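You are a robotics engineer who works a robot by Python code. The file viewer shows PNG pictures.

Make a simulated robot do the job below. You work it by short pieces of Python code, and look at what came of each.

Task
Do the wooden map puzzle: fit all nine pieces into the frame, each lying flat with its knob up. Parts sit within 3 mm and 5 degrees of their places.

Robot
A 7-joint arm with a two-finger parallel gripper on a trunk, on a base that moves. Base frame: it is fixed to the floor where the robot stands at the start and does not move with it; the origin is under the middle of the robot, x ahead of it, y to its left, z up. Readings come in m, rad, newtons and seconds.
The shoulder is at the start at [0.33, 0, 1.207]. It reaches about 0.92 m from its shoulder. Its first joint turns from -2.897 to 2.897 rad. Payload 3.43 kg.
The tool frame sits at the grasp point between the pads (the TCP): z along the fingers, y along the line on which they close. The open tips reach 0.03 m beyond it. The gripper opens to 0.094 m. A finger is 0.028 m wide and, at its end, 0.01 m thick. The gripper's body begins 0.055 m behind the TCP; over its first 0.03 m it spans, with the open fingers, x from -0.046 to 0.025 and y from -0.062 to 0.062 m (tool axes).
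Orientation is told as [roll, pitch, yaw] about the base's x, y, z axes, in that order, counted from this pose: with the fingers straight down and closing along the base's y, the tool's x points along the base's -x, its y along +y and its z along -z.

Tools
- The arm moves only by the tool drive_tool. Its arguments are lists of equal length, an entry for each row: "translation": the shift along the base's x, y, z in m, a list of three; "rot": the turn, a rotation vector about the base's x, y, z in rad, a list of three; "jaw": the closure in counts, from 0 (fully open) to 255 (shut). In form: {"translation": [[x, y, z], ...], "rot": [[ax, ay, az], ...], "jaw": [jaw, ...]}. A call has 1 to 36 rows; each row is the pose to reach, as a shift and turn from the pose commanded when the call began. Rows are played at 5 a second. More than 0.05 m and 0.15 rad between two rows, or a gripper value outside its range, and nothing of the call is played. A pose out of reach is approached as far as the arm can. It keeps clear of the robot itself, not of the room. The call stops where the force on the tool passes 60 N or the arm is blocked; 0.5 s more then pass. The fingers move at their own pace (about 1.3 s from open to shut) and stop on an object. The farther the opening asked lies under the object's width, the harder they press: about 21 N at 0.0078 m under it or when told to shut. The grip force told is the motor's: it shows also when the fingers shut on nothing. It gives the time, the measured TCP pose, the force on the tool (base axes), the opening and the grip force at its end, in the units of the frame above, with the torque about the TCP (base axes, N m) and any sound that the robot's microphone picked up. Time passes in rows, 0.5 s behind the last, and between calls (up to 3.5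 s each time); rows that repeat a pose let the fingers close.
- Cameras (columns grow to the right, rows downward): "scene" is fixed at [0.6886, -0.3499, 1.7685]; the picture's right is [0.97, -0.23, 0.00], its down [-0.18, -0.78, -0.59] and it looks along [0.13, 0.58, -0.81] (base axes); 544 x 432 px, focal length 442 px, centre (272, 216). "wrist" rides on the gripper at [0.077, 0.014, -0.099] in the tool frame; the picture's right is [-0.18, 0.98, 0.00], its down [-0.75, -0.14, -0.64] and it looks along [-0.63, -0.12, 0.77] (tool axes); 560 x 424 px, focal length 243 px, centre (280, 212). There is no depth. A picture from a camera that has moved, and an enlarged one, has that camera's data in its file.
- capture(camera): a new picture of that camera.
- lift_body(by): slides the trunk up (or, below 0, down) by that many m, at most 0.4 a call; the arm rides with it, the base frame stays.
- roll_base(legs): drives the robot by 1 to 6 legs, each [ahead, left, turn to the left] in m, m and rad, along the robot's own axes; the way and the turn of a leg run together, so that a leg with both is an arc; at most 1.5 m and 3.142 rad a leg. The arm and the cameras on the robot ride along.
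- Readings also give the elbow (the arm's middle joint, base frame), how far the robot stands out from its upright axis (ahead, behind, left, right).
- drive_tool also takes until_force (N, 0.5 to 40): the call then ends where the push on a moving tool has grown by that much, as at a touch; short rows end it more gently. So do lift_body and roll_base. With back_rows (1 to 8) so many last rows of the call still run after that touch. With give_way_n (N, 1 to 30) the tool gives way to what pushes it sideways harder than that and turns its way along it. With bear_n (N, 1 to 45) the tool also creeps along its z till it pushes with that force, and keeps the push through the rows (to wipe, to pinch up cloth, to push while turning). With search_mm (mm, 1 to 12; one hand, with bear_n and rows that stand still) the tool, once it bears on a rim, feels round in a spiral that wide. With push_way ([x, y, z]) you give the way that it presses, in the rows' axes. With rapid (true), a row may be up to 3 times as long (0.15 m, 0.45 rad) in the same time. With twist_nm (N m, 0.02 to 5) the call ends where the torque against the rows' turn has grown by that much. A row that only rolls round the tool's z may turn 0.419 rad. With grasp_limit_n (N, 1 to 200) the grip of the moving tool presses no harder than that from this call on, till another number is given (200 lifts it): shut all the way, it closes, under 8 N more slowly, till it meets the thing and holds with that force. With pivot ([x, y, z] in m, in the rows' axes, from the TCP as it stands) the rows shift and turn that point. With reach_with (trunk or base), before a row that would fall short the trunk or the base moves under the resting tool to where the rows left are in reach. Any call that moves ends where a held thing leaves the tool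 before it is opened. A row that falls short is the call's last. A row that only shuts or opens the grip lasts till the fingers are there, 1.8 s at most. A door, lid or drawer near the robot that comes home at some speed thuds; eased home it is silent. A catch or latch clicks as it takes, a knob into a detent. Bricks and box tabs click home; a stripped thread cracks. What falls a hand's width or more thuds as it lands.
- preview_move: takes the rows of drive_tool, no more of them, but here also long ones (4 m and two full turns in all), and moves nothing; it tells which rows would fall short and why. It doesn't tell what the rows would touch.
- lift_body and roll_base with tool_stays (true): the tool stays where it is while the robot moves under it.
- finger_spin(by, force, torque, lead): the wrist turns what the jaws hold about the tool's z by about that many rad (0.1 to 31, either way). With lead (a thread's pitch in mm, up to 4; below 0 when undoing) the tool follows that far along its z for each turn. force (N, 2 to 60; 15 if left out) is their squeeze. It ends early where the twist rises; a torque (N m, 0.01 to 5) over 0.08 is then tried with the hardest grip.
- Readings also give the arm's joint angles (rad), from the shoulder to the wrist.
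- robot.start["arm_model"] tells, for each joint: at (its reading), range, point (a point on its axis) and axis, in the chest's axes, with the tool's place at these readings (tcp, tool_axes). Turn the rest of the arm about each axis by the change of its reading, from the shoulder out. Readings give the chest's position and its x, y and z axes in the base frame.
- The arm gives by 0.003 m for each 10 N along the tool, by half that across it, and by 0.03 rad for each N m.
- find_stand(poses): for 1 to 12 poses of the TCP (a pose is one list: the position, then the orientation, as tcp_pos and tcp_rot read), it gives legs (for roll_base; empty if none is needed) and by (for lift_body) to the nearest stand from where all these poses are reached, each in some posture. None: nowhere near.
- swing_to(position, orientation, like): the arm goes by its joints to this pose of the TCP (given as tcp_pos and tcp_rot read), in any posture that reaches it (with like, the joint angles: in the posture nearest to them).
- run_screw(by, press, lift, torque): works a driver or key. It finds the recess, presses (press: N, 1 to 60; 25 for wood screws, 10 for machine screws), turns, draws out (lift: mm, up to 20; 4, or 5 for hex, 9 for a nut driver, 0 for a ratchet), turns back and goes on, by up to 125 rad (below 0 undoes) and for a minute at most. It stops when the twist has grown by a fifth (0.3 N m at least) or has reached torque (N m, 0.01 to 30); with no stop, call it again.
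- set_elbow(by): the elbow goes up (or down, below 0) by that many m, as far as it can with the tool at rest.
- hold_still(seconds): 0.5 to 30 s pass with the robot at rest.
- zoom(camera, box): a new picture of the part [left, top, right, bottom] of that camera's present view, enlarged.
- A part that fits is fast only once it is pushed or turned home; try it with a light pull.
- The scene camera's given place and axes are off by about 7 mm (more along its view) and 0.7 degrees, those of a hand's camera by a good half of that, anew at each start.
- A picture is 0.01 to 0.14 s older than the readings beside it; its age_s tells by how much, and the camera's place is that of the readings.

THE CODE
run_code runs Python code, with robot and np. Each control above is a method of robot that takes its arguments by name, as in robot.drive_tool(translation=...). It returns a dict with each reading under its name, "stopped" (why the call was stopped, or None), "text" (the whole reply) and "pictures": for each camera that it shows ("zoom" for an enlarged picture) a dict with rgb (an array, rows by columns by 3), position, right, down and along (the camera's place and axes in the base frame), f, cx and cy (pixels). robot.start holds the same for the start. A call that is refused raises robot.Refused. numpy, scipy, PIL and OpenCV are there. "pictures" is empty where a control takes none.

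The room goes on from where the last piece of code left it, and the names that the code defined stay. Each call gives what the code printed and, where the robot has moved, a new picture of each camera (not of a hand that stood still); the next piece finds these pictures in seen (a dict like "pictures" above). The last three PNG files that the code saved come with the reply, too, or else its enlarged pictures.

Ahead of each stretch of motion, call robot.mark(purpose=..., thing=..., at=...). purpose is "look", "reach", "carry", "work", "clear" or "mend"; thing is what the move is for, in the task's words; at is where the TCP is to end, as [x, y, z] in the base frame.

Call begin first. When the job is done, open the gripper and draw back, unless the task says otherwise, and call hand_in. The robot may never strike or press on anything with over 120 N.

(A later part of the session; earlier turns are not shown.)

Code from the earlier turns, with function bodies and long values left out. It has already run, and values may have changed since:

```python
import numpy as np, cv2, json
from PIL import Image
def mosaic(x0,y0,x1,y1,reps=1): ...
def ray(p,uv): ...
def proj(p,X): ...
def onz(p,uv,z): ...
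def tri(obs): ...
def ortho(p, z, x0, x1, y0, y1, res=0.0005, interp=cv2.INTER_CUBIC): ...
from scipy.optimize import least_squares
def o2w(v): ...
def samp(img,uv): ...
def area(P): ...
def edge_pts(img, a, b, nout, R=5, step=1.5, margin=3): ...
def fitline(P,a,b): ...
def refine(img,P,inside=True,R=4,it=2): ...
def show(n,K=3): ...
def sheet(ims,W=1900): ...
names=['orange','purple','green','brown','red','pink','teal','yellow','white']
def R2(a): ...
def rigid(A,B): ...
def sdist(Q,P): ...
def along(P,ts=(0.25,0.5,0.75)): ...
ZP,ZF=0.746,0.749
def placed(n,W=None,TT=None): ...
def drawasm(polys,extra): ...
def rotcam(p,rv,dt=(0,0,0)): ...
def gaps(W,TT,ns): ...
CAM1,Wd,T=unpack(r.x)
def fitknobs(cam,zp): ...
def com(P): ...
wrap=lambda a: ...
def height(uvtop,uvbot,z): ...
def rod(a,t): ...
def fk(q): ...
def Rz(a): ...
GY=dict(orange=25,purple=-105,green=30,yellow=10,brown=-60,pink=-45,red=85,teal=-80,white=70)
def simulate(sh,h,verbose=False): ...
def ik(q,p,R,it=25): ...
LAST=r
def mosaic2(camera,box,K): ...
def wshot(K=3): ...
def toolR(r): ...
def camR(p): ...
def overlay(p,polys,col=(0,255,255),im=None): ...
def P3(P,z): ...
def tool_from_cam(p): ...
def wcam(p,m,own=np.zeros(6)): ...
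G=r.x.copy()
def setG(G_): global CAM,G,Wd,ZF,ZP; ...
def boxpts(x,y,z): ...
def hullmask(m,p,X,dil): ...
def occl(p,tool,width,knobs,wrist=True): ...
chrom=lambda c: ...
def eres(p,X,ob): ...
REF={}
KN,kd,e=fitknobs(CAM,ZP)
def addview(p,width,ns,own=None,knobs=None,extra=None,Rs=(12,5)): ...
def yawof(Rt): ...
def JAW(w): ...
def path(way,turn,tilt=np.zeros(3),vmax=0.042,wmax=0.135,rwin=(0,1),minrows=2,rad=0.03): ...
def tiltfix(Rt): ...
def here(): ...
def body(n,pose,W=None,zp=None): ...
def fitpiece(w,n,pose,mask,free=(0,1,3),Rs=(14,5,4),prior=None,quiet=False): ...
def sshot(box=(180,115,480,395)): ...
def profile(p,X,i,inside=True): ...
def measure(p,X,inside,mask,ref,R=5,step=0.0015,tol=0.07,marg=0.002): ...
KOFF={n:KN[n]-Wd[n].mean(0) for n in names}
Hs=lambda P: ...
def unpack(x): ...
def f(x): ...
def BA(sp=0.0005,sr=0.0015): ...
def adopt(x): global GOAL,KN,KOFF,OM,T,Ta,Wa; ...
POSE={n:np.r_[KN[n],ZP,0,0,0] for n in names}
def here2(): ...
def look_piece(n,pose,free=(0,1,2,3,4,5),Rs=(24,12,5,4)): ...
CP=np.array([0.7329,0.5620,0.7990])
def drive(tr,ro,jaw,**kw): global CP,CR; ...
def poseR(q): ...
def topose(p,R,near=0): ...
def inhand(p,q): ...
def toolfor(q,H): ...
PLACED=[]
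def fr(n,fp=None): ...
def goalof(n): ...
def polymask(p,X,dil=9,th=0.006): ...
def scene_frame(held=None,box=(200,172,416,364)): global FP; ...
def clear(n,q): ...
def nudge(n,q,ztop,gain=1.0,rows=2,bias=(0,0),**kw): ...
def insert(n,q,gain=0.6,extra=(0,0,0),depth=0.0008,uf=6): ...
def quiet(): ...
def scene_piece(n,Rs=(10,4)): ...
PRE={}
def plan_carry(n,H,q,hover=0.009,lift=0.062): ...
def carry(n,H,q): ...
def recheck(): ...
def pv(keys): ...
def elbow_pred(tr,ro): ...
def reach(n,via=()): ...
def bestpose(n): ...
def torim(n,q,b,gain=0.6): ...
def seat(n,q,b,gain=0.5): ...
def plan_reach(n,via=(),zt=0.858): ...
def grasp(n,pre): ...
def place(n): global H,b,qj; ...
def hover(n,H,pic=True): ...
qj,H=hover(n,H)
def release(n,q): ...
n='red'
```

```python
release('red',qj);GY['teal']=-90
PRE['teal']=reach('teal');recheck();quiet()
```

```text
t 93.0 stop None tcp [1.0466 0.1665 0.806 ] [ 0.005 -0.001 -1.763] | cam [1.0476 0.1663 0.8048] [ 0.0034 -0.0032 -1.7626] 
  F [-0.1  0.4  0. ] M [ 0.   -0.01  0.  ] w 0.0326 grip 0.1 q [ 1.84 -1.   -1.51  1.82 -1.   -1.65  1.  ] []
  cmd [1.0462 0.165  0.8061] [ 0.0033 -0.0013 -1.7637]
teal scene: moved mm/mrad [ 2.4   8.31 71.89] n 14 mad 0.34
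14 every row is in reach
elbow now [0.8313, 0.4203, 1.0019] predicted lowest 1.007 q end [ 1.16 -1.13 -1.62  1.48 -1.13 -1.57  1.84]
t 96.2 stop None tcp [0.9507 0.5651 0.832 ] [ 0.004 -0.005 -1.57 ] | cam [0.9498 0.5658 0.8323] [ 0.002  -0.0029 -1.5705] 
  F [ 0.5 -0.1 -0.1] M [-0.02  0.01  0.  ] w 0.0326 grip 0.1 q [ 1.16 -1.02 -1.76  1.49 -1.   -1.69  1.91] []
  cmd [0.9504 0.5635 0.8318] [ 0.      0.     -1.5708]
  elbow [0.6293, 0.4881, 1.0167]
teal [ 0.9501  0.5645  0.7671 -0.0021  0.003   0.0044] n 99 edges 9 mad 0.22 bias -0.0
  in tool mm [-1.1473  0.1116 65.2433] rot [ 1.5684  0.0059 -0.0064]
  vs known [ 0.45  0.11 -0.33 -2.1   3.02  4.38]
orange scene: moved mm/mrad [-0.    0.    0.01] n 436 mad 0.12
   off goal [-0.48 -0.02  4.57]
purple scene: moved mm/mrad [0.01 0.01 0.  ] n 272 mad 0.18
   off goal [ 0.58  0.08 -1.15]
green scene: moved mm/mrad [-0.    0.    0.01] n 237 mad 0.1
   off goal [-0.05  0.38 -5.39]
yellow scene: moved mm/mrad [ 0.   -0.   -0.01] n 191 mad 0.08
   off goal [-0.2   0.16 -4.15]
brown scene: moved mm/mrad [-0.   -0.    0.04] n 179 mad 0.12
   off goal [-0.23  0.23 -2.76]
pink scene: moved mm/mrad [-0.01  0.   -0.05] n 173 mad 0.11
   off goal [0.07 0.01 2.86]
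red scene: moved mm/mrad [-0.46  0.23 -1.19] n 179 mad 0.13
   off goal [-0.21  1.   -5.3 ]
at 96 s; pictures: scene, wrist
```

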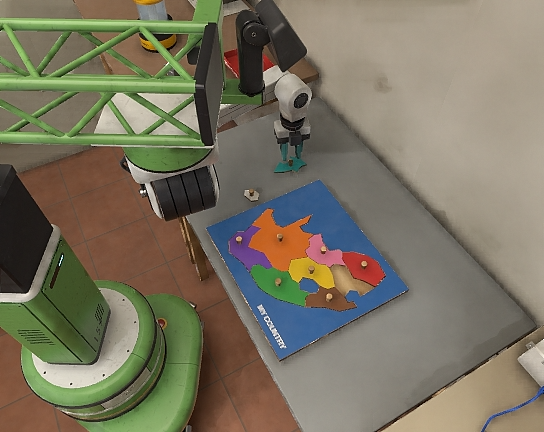

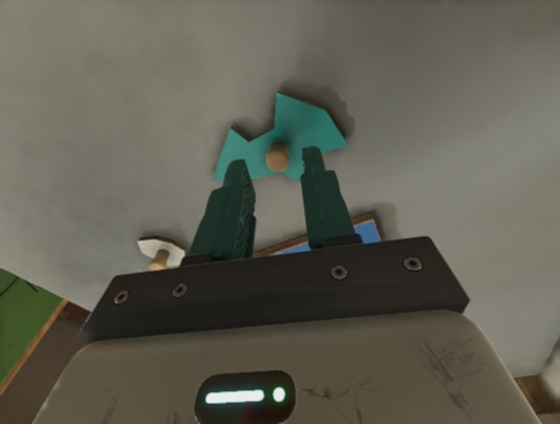

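```python
OFF=np.array([0.0006,-0.0023,-0.0005])
n='teal';H,q=grasp(n,PRE[n]);b=bestpose(n);qj,H=carry(n,H,q)
```

```text
t 98.2 stop None tcp [0.9504 0.5661 0.7998] [ 0.002 -0.005 -1.57 ] | cam [0.9506 0.565  0.7999] [ 0.003  -0.002  -1.5704] 
  F [ 0.  -0.2  0.9] M [ 0.    0.   -0.01] w 0.0146 grip 20.7 q [ 1.16 -0.98 -1.73  1.44 -0.97 -1.63  1.93] []
  cmd [0.9504 0.5633 0.7997] [ 0.      0.     -1.5708]
teal [ 0.9507  0.5639  0.7664 -0.0018  0.      0.    ] n 77 edges 7 mad 0.18 bias -0.36
  in tool mm [-1.0222 -0.0593 33.4861] rot [ 1.5686  0.002  -0.003 ]
best offset [-0.07  0.24  1.39] {'frame': 0.7, 'yellow': 1.22, 'brown': 1.21, 'red': 1.09}
26 rows, turn 145.0 tilt [-0.002 -0.003  0.   ] knob clearance 0.0266
every row is in reach
t 103.6 stop None tcp [1.0008 0.1246 0.8146] [0.004 0.001 0.956] | cam [1.0006 0.1236 0.8143] [0.0025 0.0015 0.9558] 
  F [-0.2 -0.1 -1.1] M [ 0.   -0.01 -0.02] w 0.0146 grip 21.1 q [ 1.84 -0.86 -1.54  1.99 -0.9  -1.82 -1.82] []
  cmd [0.9995 0.1239 0.8153] [ 0.003  -0.002   0.9599]
in-hand edge residuals px {0: -0.1, 5: 1.3, 6: -0.2, 7: -1.2, 8: -0.5, 9: -0.5, 10: -1.0, 11: -1.2} n 92
frame shift mm/mrad [0.08 0.05 0.01] n 682 mad 0.2
wrist: off mm/mrad [ 0.05  0.43  8.89 -4.33 -2.8   2.7 ] n 575 mad 0.21 own [ 0.3  1.  -0.2 -1.5  3.1  1.4] clear {'frame': 0.87, 'yellow': 1.47, 'brown': 1.4, 'red': 0.83}
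scene: off mm/mrad [ 0.05  0.43  8.89  1.27 -2.8   2.7 ] n 16
at 104 s; pictures: scene, wrist, a.png
```

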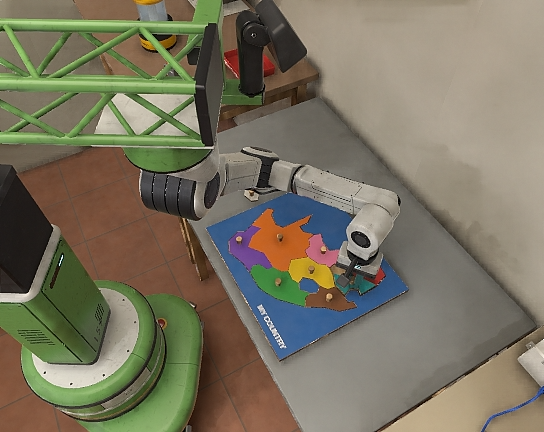

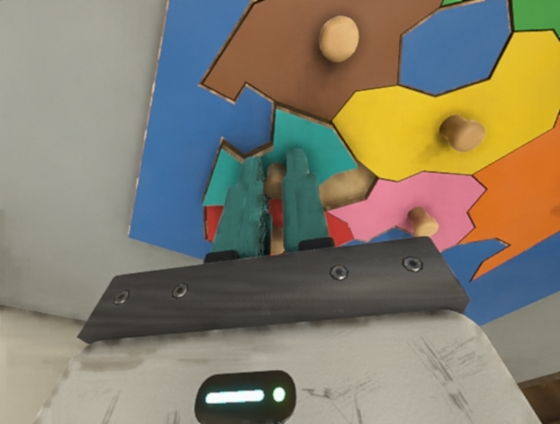

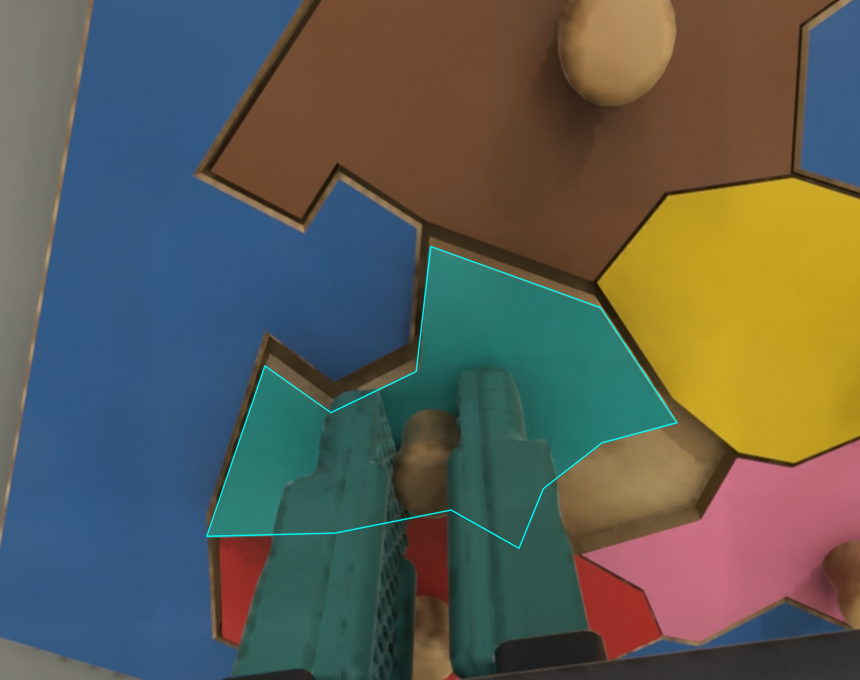

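```python
seat(n,qj,np.zeros(3),gain=0.4);qj,H=hover(n,H)
```

```text
insert [-0.02 -0.17 -9.49] [ 1.4 -1.4  1.7]
t 105.1 stop None tcp [0.9996 0.1259 0.8044] [ 0.006 -0.005  0.965] | cam [0.9993 0.1249 0.806 ] [ 0.0052 -0.0062  0.9649] 
  F [-0.7 -0.2  0.6] M [-0.04 -0.01  0.03] w 0.0146 grip 21.2 q [ 1.84 -0.85 -1.52  1.98 -0.88 -1.8  -1.82] []
  cmd [0.9995 0.1237 0.8058] [ 0.0027 -0.0039  0.9616]
in-hand edge residuals px {0: -0.0, 5: 1.4, 6: -0.2, 7: -0.7, 8: 0.4, 9: -0.5, 10: -0.5, 11: -0.1} n 92
frame shift mm/mrad [0.08 0.05 0.02] n 678 mad 0.2
wrist: off mm/mrad [-0.27  0.51 -0.01  3.95  5.48  1.01] n 548 mad 0.2 own [ 0.7  1.5 -1.  -0.5  1.6  0.9] clear {'frame': 0.76, 'yellow': 0.91, 'brown': 1.1, 'red': 1.01}
scene: off mm/mrad [-0.3   0.61 -0.01  5.77  5.48  1.01] n 14
at 105 s; pictures: scene, wrist, a.png
```

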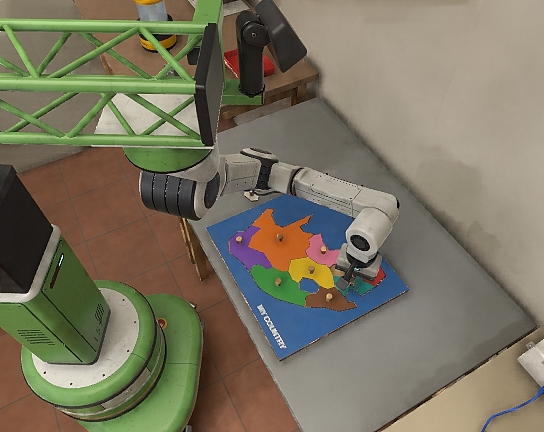

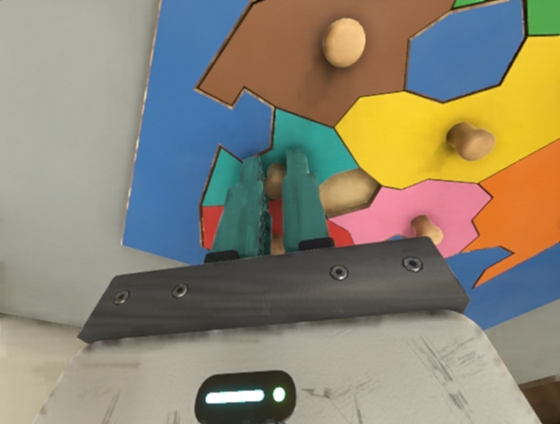

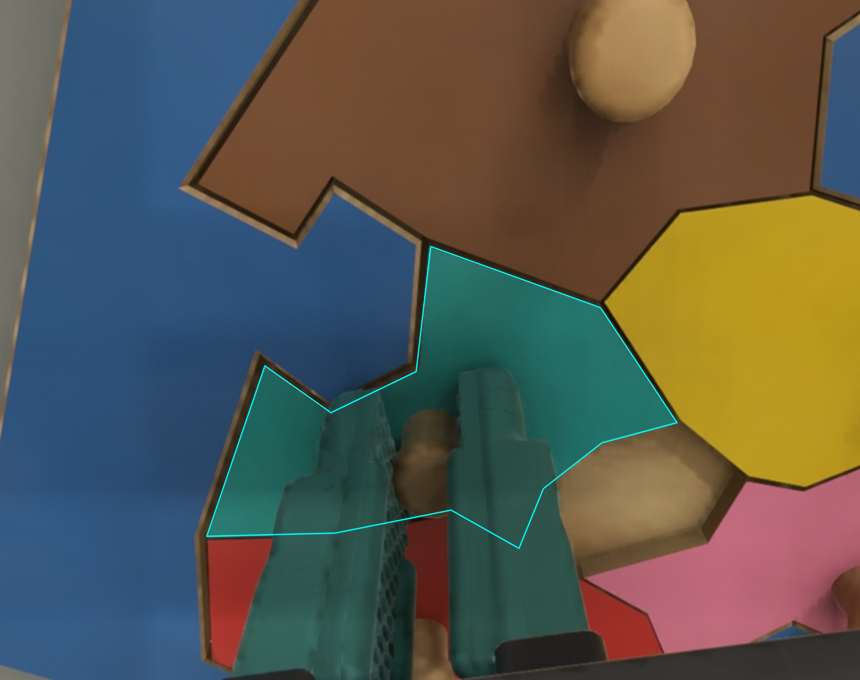

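```python
release('teal',qj);GY['white']=135
PRE['white']=reach('white');recheck()
p,q,ob=PRE['white'];Image.fromarray(cv2.resize(overlay(wcam(p,G[6:12]),[body('white',q)])[280:600,660:1000],None,fx=2,fy=2)).save('a.png')
```

```text
t 105.8 stop None tcp [0.9996 0.1259 0.804 ] [ 0.006 -0.005  0.965] | cam [0.9994 0.1249 0.8056] [ 0.0051 -0.0057  0.9648] 
  F [ 0.7 -0.5  0.1] M [-0.01 -0.01 -0.02] w 0.0335 grip 0.0 q [ 1.84 -0.85 -1.52  1.98 -0.88 -1.8  -1.82] []
  cmd [0.9995 0.1237 0.8058] [ 0.0027 -0.0039  0.9616]
white scene: moved mm/mrad [-0.01 -0.12  2.2 ] n 55 mad 0.23
16 every row is in reach
elbow now [0.8132, 0.3919, 0.96] predicted lowest 0.963 q end [ 0.64 -0.91 -1.52  2.05 -0.95 -1.82 -2.08]
t 109.4 stop None tcp [0.8109 0.4719 0.8315] [ 0.002 -0.007  2.359] | cam [0.8106 0.473  0.8308] [ 0.001  -0.0058  2.3576] 
  F [-0.1 -0.2  0.1] M [0.   0.   0.02] w 0.0335 grip 0.2 q [ 0.66 -0.94 -1.5   2.04 -0.97 -1.79 -2.11] []
  cmd [0.8101 0.4722 0.8318] [0.     0.     2.3562]
  elbow [0.487, 0.4279, 0.9856]
white [ 0.8091  0.4734  0.7668  0.0004  0.003  -0.0027] n 52 edges 7 mad 0.07 bias -0.01
  in tool mm [-0.9253  0.6869 64.0876] rot [-2.3572  0.0056 -0.0051]
  vs known [-0.73 -0.18 -0.63 -1.84  2.99 -2.72]
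orange scene: moved mm/mrad [ 0.   -0.   -0.02] n 435 mad 0.12
   off goal [-0.46 -0.01  4.46]
purple scene: moved mm/mrad [-0.01 -0.01  0.1 ] n 272 mad 0.19
   off goal [ 0.59  0.08 -1.15]
green scene: moved mm/mrad [ 0.   -0.    0.01] n 237 mad 0.1
   off goal [-0.04  0.38 -5.48]
yellow scene: moved mm/mrad [ 0.01 -0.    0.15] n 191 mad 0.08
   off goal [-0.2   0.15 -4.09]
brown scene: moved mm/mrad [0.02 0.   0.04] n 180 mad 0.12
   off goal [-0.22  0.22 -2.82]
pink scene: moved mm/mrad [ 0.    0.   -0.02] n 173 mad 0.1
   off goal [0.08 0.   2.74]
red scene: moved mm/mrad [-0.02  0.01  0.31] n 176 mad 0.13
   off goal [-0.23  1.   -5.09]
teal scene: moved mm/mrad [0.09 0.09 2.39] n 157 mad 0.12
   off goal [-0.18  0.6   6.34]
at 109 s; pictures: scene, wrist, a.png
```

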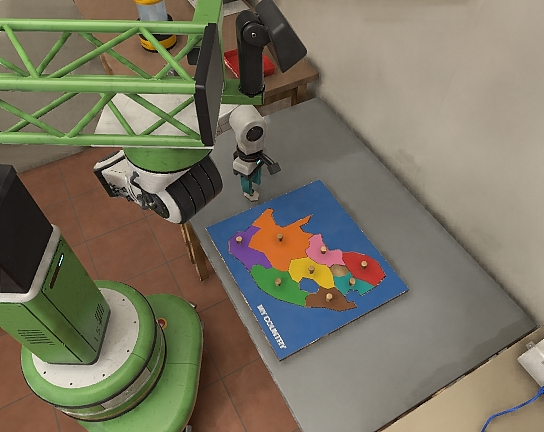

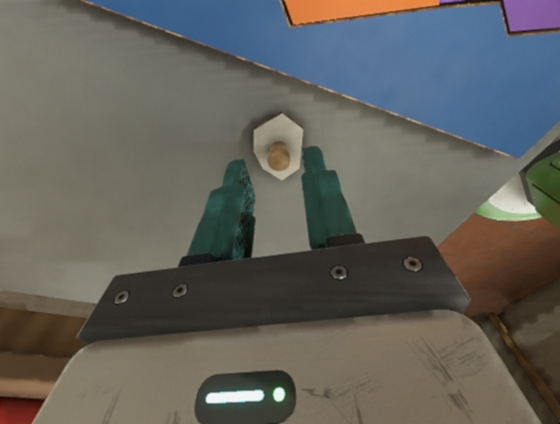

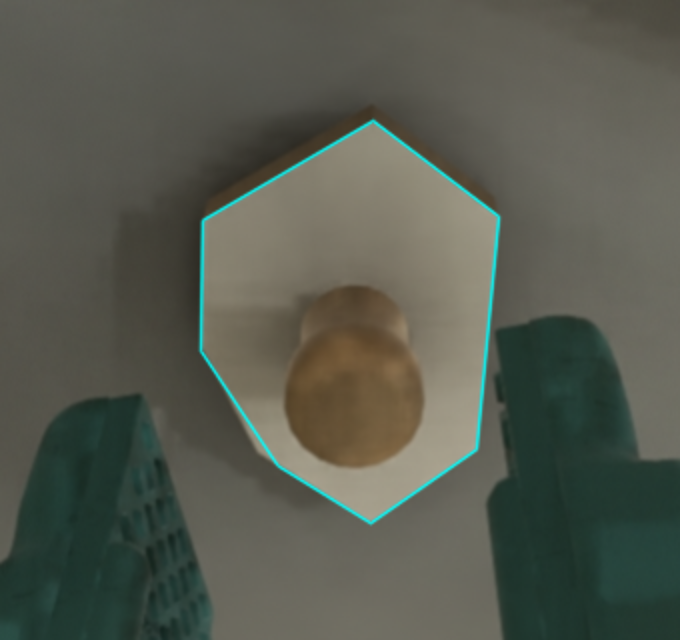

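```python
X5=onz(wcam(p,G[6:12]),np.array([788.5,506.5]),q[2]);L5=(poseR(q).T@(X5-q[:3]))[:2]
Wd['white'][5]=KN['white']+L5;KOFF['white']=KN['white']-Wd['white'].mean(0)
n='white';b=bestpose(n);GOAL[n][[0,1,3]]+=b;b=np.zeros(3)
OFF=np.array([0.0006,-0.0026,-0.0005])
H,q=grasp(n,PRE[n])
assert abs(H[0][1])<0.0006 and abs(H[0][2]-0.033)<0.0016
qj,H=carry(n,H,q)
```

```text
best offset [-0.05  0.38 21.54] {'frame': 39.23, 'yellow': 0.98, 'pink': 0.56, 'red': 0.69, 'teal': 0.59}
t 111.4 stop None tcp [0.8099 0.4752 0.7992] [ 0.002 -0.007  2.357] | cam [0.8096 0.4747 0.7993] [ 0.0032 -0.0057  2.3575] 
  F [ 0.8 -0.1 -0.6] M [-0.01  0.01 -0.01] w 0.0147 grip 21.6 q [ 0.63 -0.92 -1.44  1.99 -0.92 -1.73 -2.07] []
  cmd [0.8089 0.473  0.8003] [0.     0.     2.3562]
white [0.8105 0.4742 0.7668 0.0043 0.     0.    ] n 18 edges 2 mad 0.05 bias -0.0
  in tool mm [ 1.1804 -0.2667 32.5421] rot [-2.3533  0.0057 -0.0032]
25 rows, turn -146.2 tilt [0.0018 0.0063 0.    ] knob clearance 0.0181
every row is in reach
t 116.9 stop None tcp [0.9825 0.1709 0.8149] [ 0.007 -0.009 -0.193] | cam [0.9823 0.1725 0.8138] [ 0.005  -0.0087 -0.1925] 
  F [-0.1 -0.8  0.1] M [-0.01  0.02  0.01] w 0.0147 grip 20.7 q [ 1.69 -0.96 -1.42  2.05 -0.96 -1.72 -0.64] []
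  cmd [0.9837 0.1707 0.8144] [ 0.0032 -0.0057 -0.1962]
in-hand edge residuals px {0: 0.0, 1: 0.0} n 18
frame shift mm/mrad [ 0.08  0.05 -0.01] n 724 mad 0.21
wrist: off mm/mrad [-1.05  0.08  9.13  2.62  1.54 -2.36] n 584 mad 0.24 own [ 0.4  0.8 -1.1 -0.2  0.9  1.3] clear {'frame': 39.58, 'yellow': -0.09, 'pink': -0.06, 'red': 1.64, 'teal': 0.42}
scene: off mm/mrad [-1.   -0.37  9.13 -3.22  1.54 -2.36] n 18
at 117 s; pictures: scene, wrist, a.png
```

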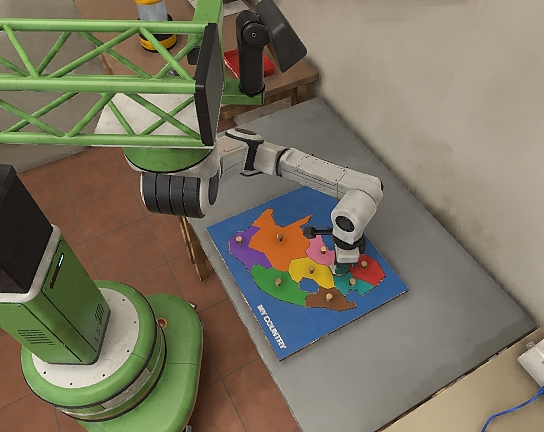

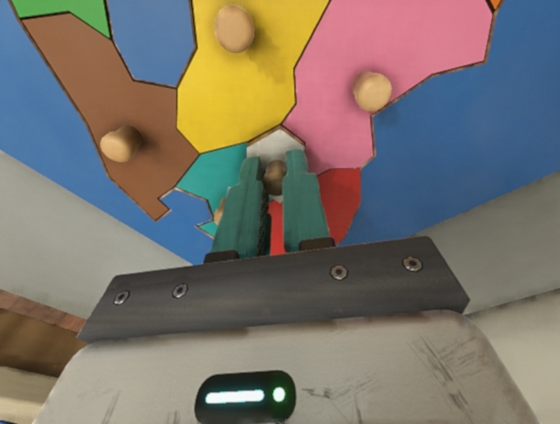

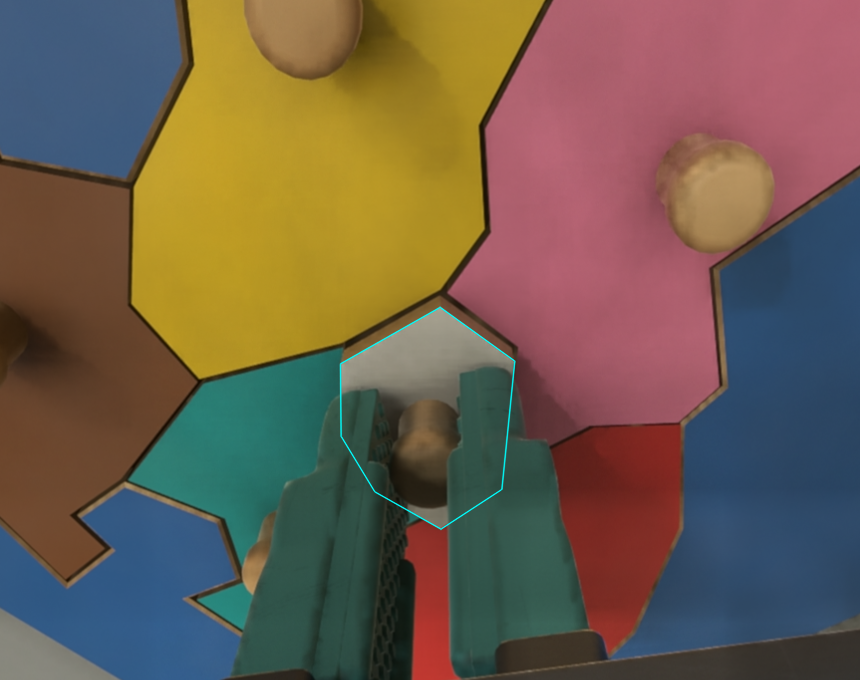

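```python
z=robot.zoom(camera='wrist',box=[230,135,323,205])['pictures']['zoom'];z=mosaic2('wrist',[230,115,323,215],6)
w=wcam(z,G[6:12]);t,Rt=tool_from_cam(z);q0=topose(t+Rt@H[0],Rt@H[1],qj[3])
im=z['rgb'].astype(float);fing=((im[...,1]-im[...,0])>12);fing[:250]=False
mk=cv2.dilate(fing.astype(np.uint8),np.ones((3,3),np.uint8))*0
ob=measure(w,body(n,q0),True,mk,REF[n],R=5,step=0.0004,marg=0.001,tol=0.05);e=eres(w,body(n,q0),ob)
for i in np.unique(ob[0]): print(i,np.round(ob[1][ob[0]==i][[0,-1]],2),np.round(np.percentile(e[ob[0]==i],[25,50,75]),2),(ob[0]==i).sum())
def f(x):
    q=q0.copy();q[:4]+=x[:4];return np.r_[eres(w,body(n,q),ob)-x[4],x[4]*5]
r=least_squares(f,np.zeros(5),loss='cauchy',f_scale=.4,x_scale=[.001,.001,.001,.01,1]);print(r.x*1000)
Image.fromarray(overlay(w,[body(n,q0)])).save('a.png')
```

```text
0 [0.04 0.96] [-0.33 -0.22 -0.17] 51
1 [0.06 0.94] [-0.58 -0.4  -0.16] 40
2 [0.03 0.09] [-1.2  -1.13 -1.05] 5
3 [0.87 0.94] [-1.69 -1.56 -1.55] 4
4 [0.06 0.74] [-0.26 -0.04  0.13] 26
6 [0.63 0.94] [-0.47 -0.42 -0.39] 13
[ 0.1513 -0.1078 -0.3626 -3.5232 -7.5804]
at 117 s; pictures: a.png
```

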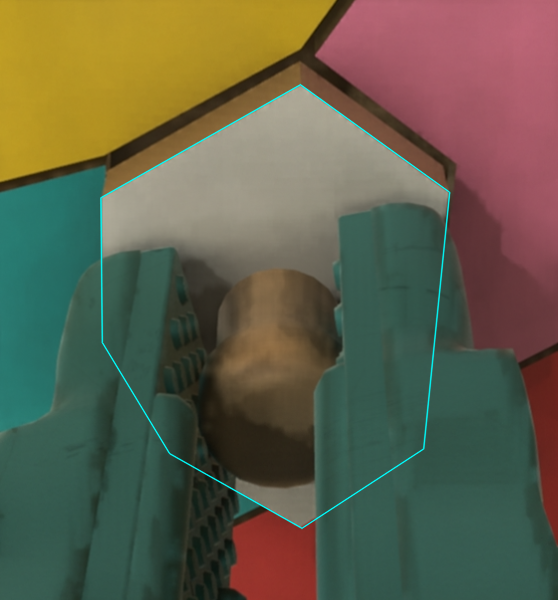

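```python
q1=q0.copy();q1[:4]+=r.x[:4];H=inhand(z,q1);qj[:4]+=r.x[:4]
torim(n,qj,b,gain=0.5);qj,H=hover(n,H)
if min(clear(n,qj).values())>0.05:
    seat(n,qj,b);qj,H=hover(n,H)
```

```text
to rim [ 0.45  0.01 -1.67] [-0.6  0.9  0.5]
t 117.4 stop None tcp [0.985  0.1709 0.8131] [ 0.007 -0.007 -0.193] | cam [0.9837 0.1718 0.8124] [ 0.0063 -0.0059 -0.192 ] 
  F [ 0.3 -0.1  0.5] M [0.01 0.   0.03] w 0.0147 grip 20.7 q [ 1.69 -0.96 -1.42  2.04 -0.96 -1.72 -0.64] []
  cmd [0.9842 0.1707 0.8127] [ 0.0024 -0.0049 -0.1957]
in-hand edge residuals px {0: 0.1, 1: 0.2} n 18
frame shift mm/mrad [ 0.08  0.05 -0.02] n 723 mad 0.21
wrist: off mm/mrad [ 0.58 -0.63  7.18 -1.09  1.51 -1.86] n 583 mad 0.24 own [-1.5 -1.2 -1.8 -0.2  1.2  0.9] clear {'frame': 39.58, 'yellow': 1.5, 'pink': 1.05, 'red': 0.29, 'teal': -0.25}
scene: off mm/mrad [ 0.55 -0.79  7.18 -3.71  1.51 -1.86] n 17
at 117 s; pictures: scene, wrist, a.png
```

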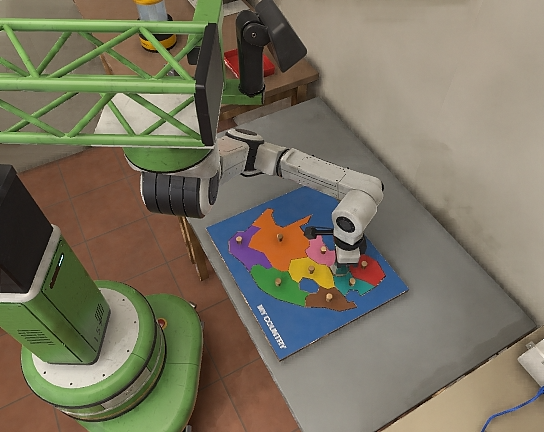

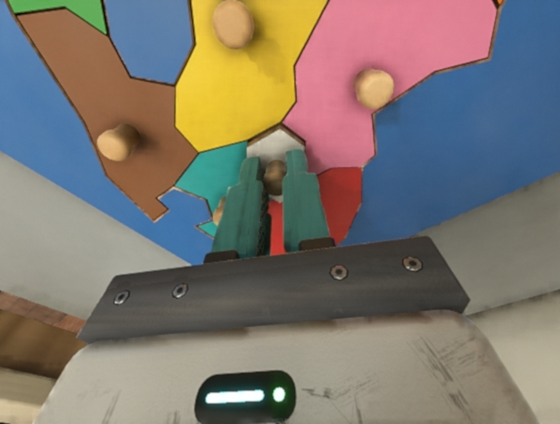

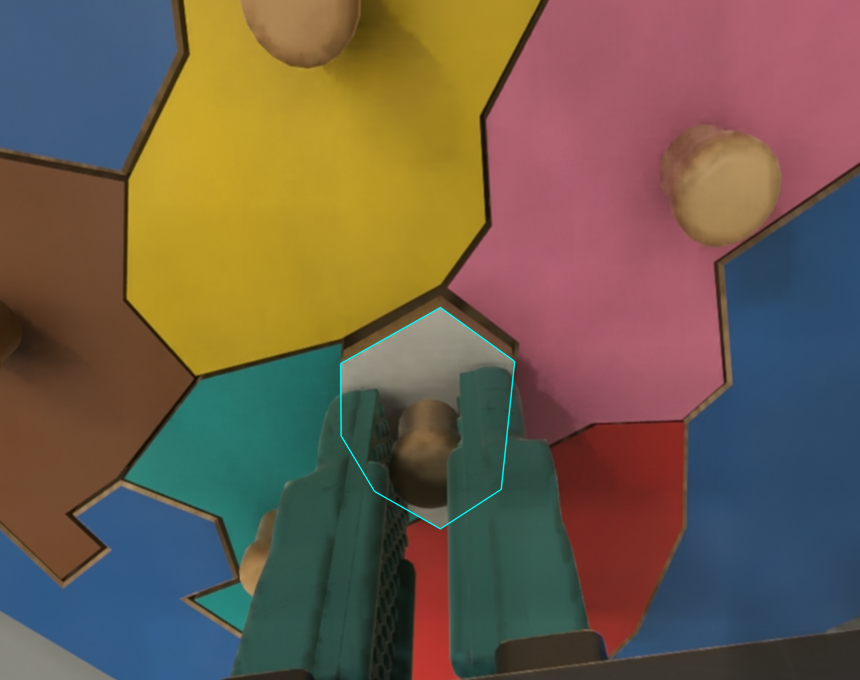

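```python
insert(n,qj,gain=0.75,extra=np.array([0,-0.00005,0]),depth=0.0006,uf=5);qj,H=hover(n,H)
```

```text
insert [-0.43  0.42 -7.78] [-0.8  0.9  0.8]
t 118.9 stop None tcp [0.9848 0.1721 0.8051] [ 0.007 -0.009 -0.193] | cam [0.9843 0.1725 0.8062] [ 0.0074 -0.0084 -0.1936] 
  F [ 2.  -0.9  3.6] M [0.03 0.01 0.01] w 0.0147 grip 20.7 q [ 1.68 -0.96 -1.41  2.03 -0.94 -1.7  -0.63] []
  cmd [0.9838 0.1712 0.8049] [ 0.0015 -0.0042 -0.1949]
in-hand edge residuals px {0: 0.4, 1: -0.2} n 18
frame shift mm/mrad [ 0.08  0.05 -0.02] n 719 mad 0.21
wrist: off mm/mrad [-0.55  0.52  0.18 -1.29  1.81 -2.96] n 559 mad 0.23 own [-1.8  0.5 -0.5 -1.9  1.6  0.3] clear {'frame': 38.98, 'yellow': 0.52, 'pink': -0.16, 'red': 1.09, 'teal': 1.09}
scene: off mm/mrad [-0.53  0.31  0.18 -2.08  1.81 -2.96] n 17
at 119 s; pictures: scene, wrist, a.png
```

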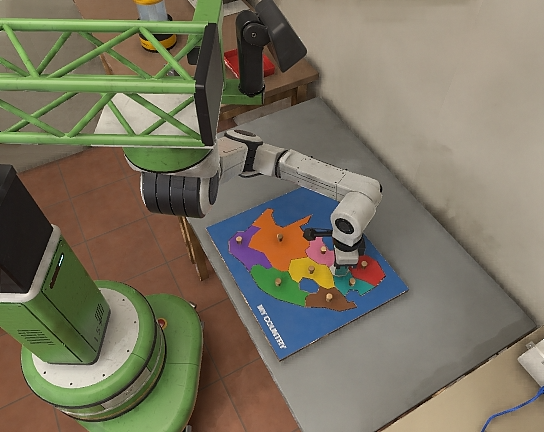

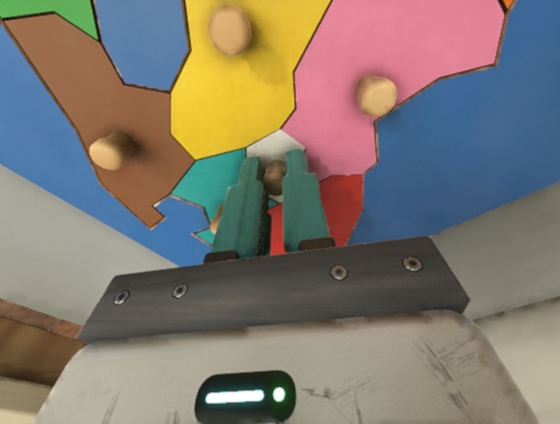

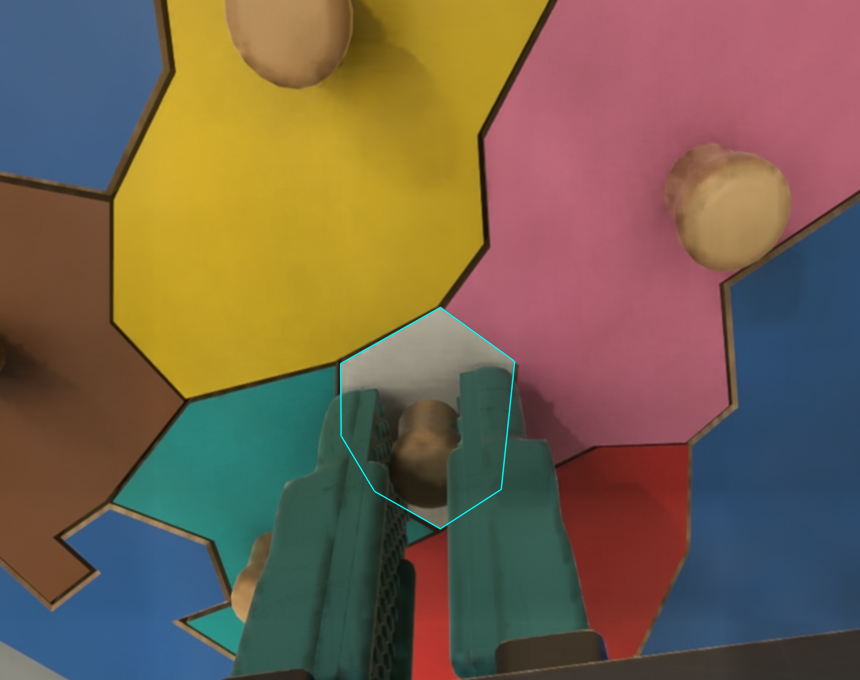

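```python
POSE[n]=np.r_[qj[:2],ZF,qj[3],0,0];PLACED.append(n)
tr,ro=path([[0,0,0.07],[-0.01,0.09,0.15]],0,rad=0.04)
jaw=[175,175,175]+list(np.linspace(175,0,len(tr)-2)[1:])
txt=robot.preview_move(translation=tr.tolist(),rot=ro.tolist(),jaw=[int(j) for j in jaw])['text'];print(txt,tr);assert txt.startswith('every row')
robot.mark(purpose='clear',thing='white puzzle piece',at=(CP+tr[-1]).tolist())
drive(np.zeros((1,3)),np.zeros((1,3)),175);assert LAST['width']>0.025
drive(tr,ro,jaw)
sc,ms,m2=scene_frame();recheck()
p=wshot();w=wcam(p,G[6:12]);pf=dict(p);pf['flt']=p['rgb'].astype(np.float32);own=np.array([0,0,0,-.0006,.002,.0015])
mk=occl(w,tool_from_cam(p),LAST['width'],[POSE[m][:3] for m in names])
for m in names:
    q,ob=fitpiece(sc,m,POSE[m],ms,free=range(6),Rs=(2,2),quiet=True,prior=[.005,.005,.005,.05,.05,.05]);print(m,np.round((q-goalof(m))*1000,1),len(ob[0]))
Image.fromarray(sc['rgb']).save('a.png');Image.fromarray(p['rgb']).save('b.png')
```

```text
every row is in reach [[ 0.      0.      0.0083]
 [ 0.      0.      0.0331]
 [-0.001   0.0091  0.071 ]
 [-0.0041  0.0365  0.1024]
 [-0.0073  0.0658  0.1285]
 [-0.0093  0.084   0.1447]
 [-0.01    0.09    0.15  ]]
t 119.9 stop None tcp [0.984  0.1712 0.8039] [ 0.006 -0.009 -0.193] | cam [0.9837 0.1717 0.804 ] [ 0.0072 -0.0072 -0.1953] 
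  F [-0.4 -0.4 -0.9] M [-0.01  0.02 -0.01] w 0.0296 grip 0.1 q [ 1.68 -0.96 -1.4   2.03 -0.94 -1.7  -0.63] []
  cmd [0.9838 0.1712 0.8049] [ 0.0015 -0.0042 -0.1949]
t 121.7 stop None tcp [0.975  0.2627 0.9551] [ 0.002 -0.008 -0.193] | cam [0.9744 0.2632 0.9553] [ 0.002  -0.0096 -0.1952] 
  F [0.4 0.4 0.8] M [-0.02 -0.01  0.  ] w 0.0936 grip 0.0 q [ 1.55 -1.16 -1.71  2.15 -1.28 -1.9  -0.53] []
  cmd [0.9738 0.2612 0.9549] [ 0.0015 -0.0042 -0.1949]
frame shift mm/mrad [ 0.07  0.04 -0.04] n 854 mad 0.21
orange scene: moved mm/mrad [-0.   -0.    0.03] n 436 mad 0.12
   off goal [-0.46 -0.01  4.54]
purple scene: moved mm/mrad [-0.    0.   -0.11] n 272 mad 0.19
   off goal [ 0.59  0.08 -1.2 ]
green scene: moved mm/mrad [ 0.    0.   -0.02] n 237 mad 0.1
   off goal [-0.03  0.38 -5.44]
yellow scene: moved mm/mrad [-0.01 -0.   -0.03] n 191 mad 0.08
   off goal [-0.19  0.16 -4.07]
brown scene: moved mm/mrad [ 0.    0.   -0.11] n 180 mad 0.13
   off goal [-0.21  0.24 -2.87]
pink scene: moved mm/mrad [ 0.   -0.01 -0.01] n 160 mad 0.1
   off goal [0.09 0.01 2.78]
red scene: moved mm/mrad [-0.   -0.01  0.09] n 176 mad 0.13
   off goal [-0.22  1.   -4.94]
teal scene: moved mm/mrad [-0.    0.03 -0.67] n 157 mad 0.13
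   off goal [-0.17  0.64  5.72]
white scene: moved mm/mrad [ 0.01 -0.07  0.97] n 57 mad 0.09
   off goal [-0.53  0.46 -0.3 ]
orange [-0.3  0.5 -0.9  4.7  1.   0.6] 436
purple [ 0.6  0.2 -0.2 -1.3  1.1 -0.9] 272
green [-0.1  0.3  0.2 -6.6 -3.2  0.2] 237
brown [-0.4 -0.1  0.8 -3.4 -1.  -1.8] 180
red [-0.1  1.1 -0.2 -3.1  3.3  0.7] 176
pink [-0.1 -0.3  0.5  2.4 -1.3  0.5] 160
teal [-0.4  0.4  0.6  3.9  2.6 -5.2] 157
yellow [-0.2  0.2 -0.1 -2.5  3.4  0.6] 191
white [-0.4  0.7 -0.4 -4.1 -0.9 -5.3] 57
at 122 s; pictures: scene, wrist, a.png, b.png
```

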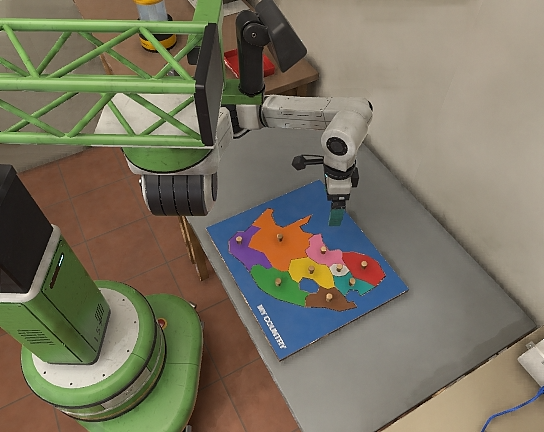

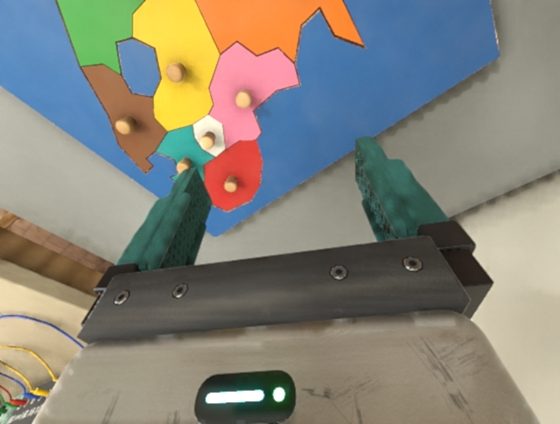

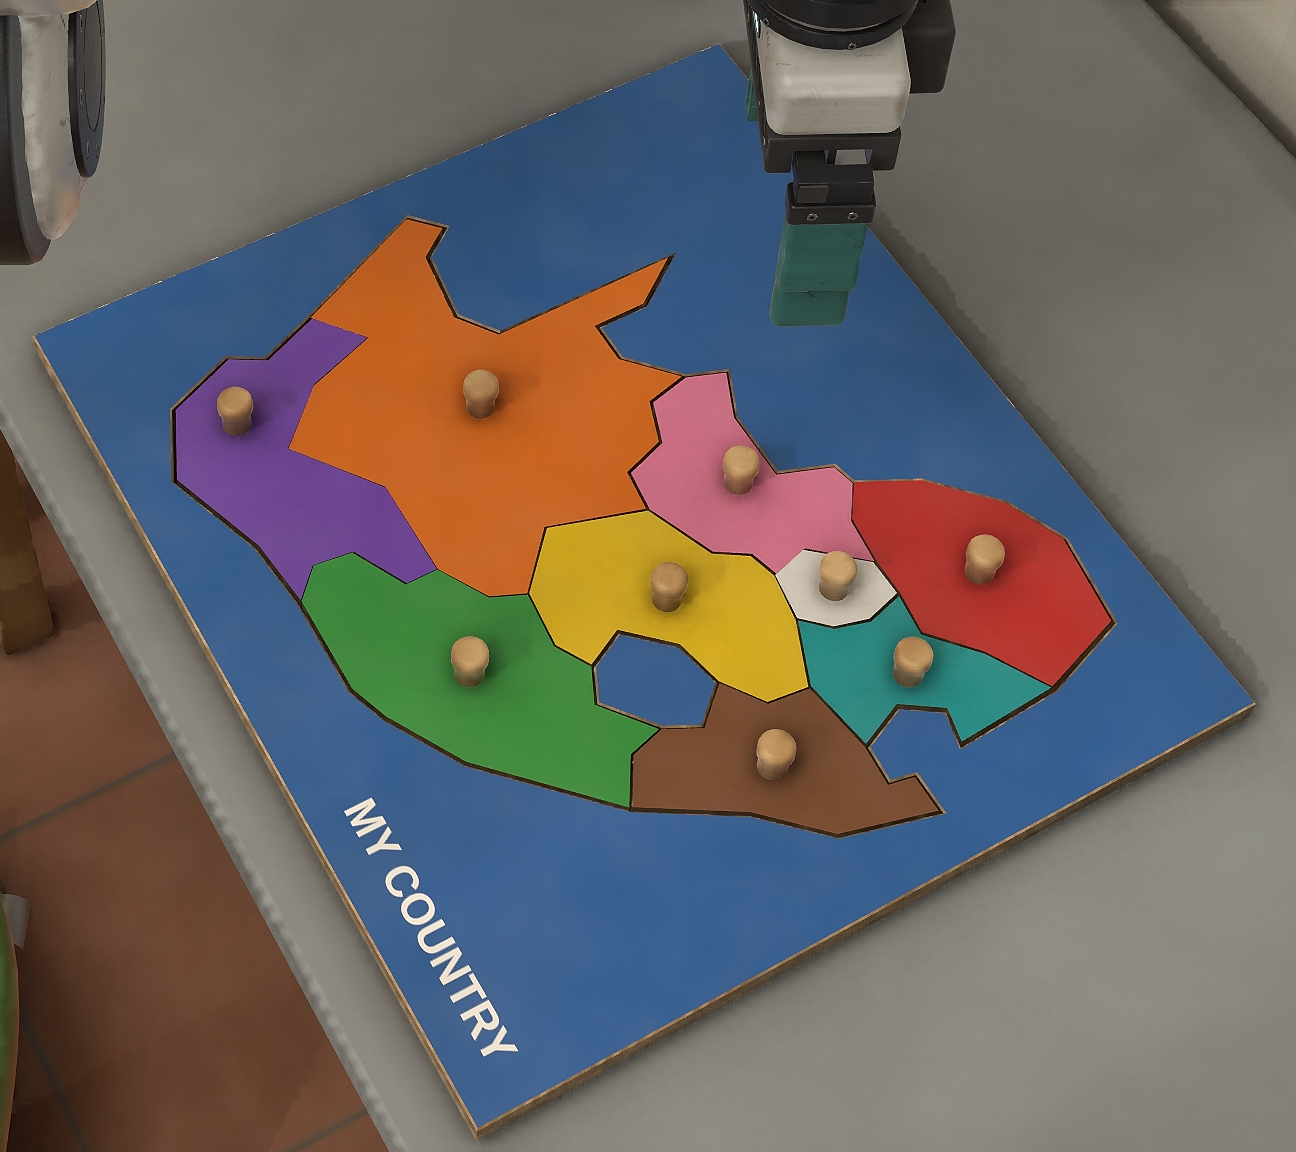

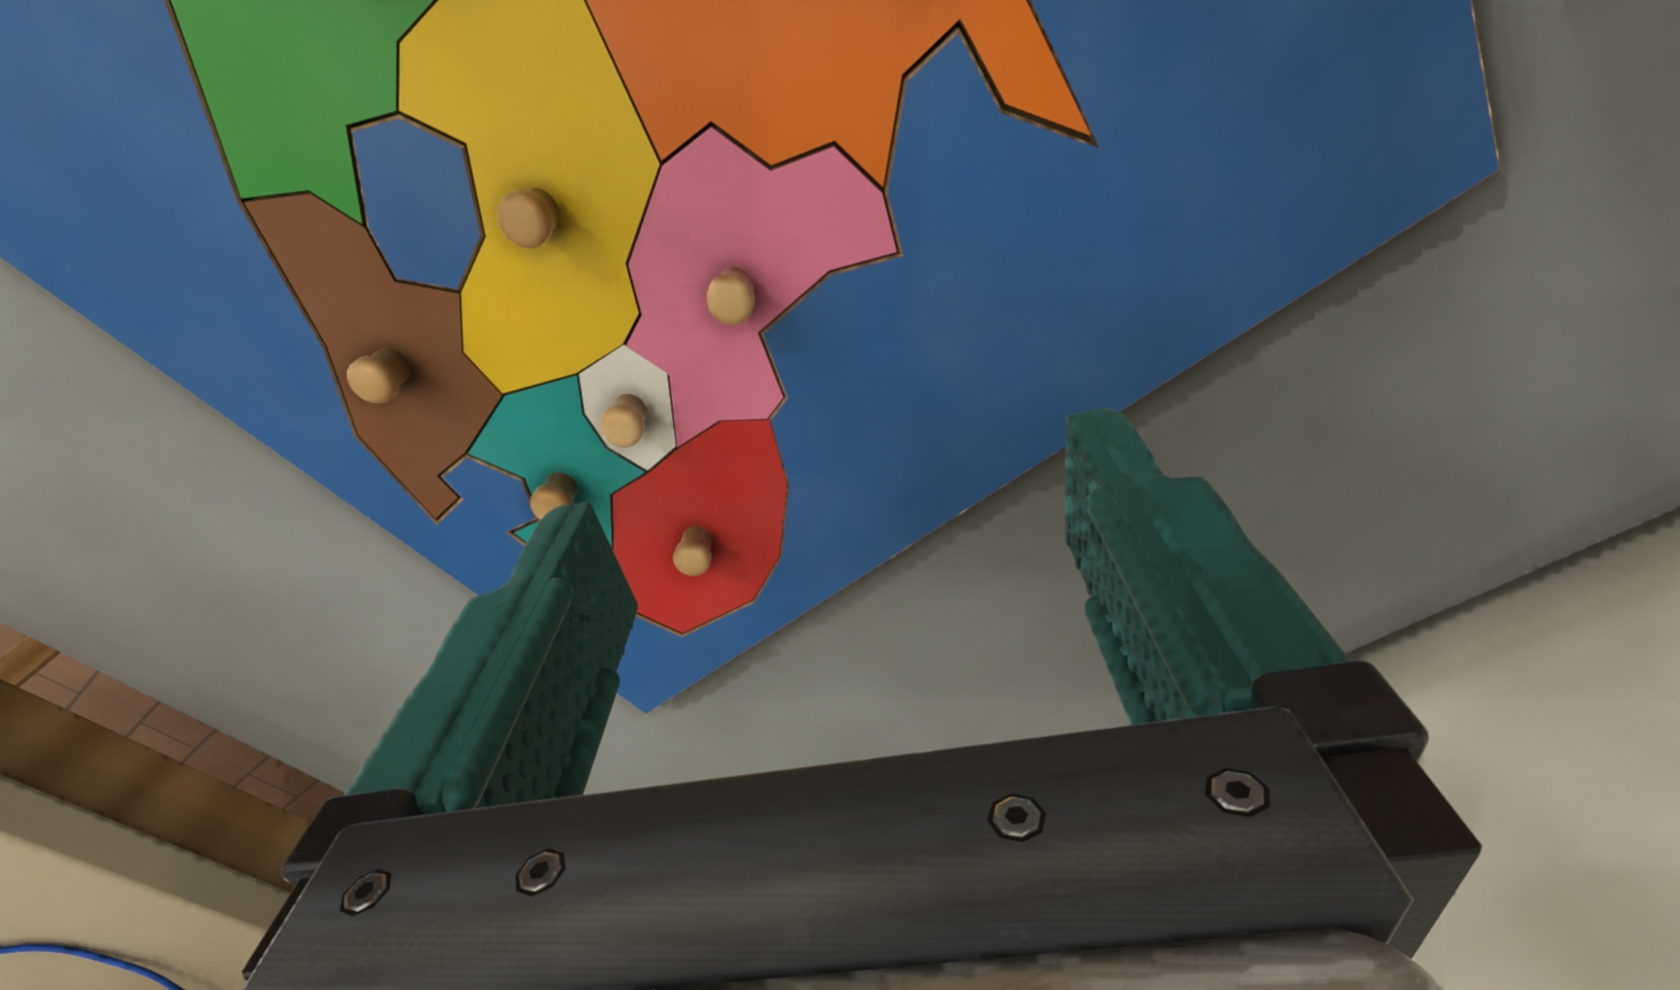

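Request:
hand_in()

```text
Handed in.
```

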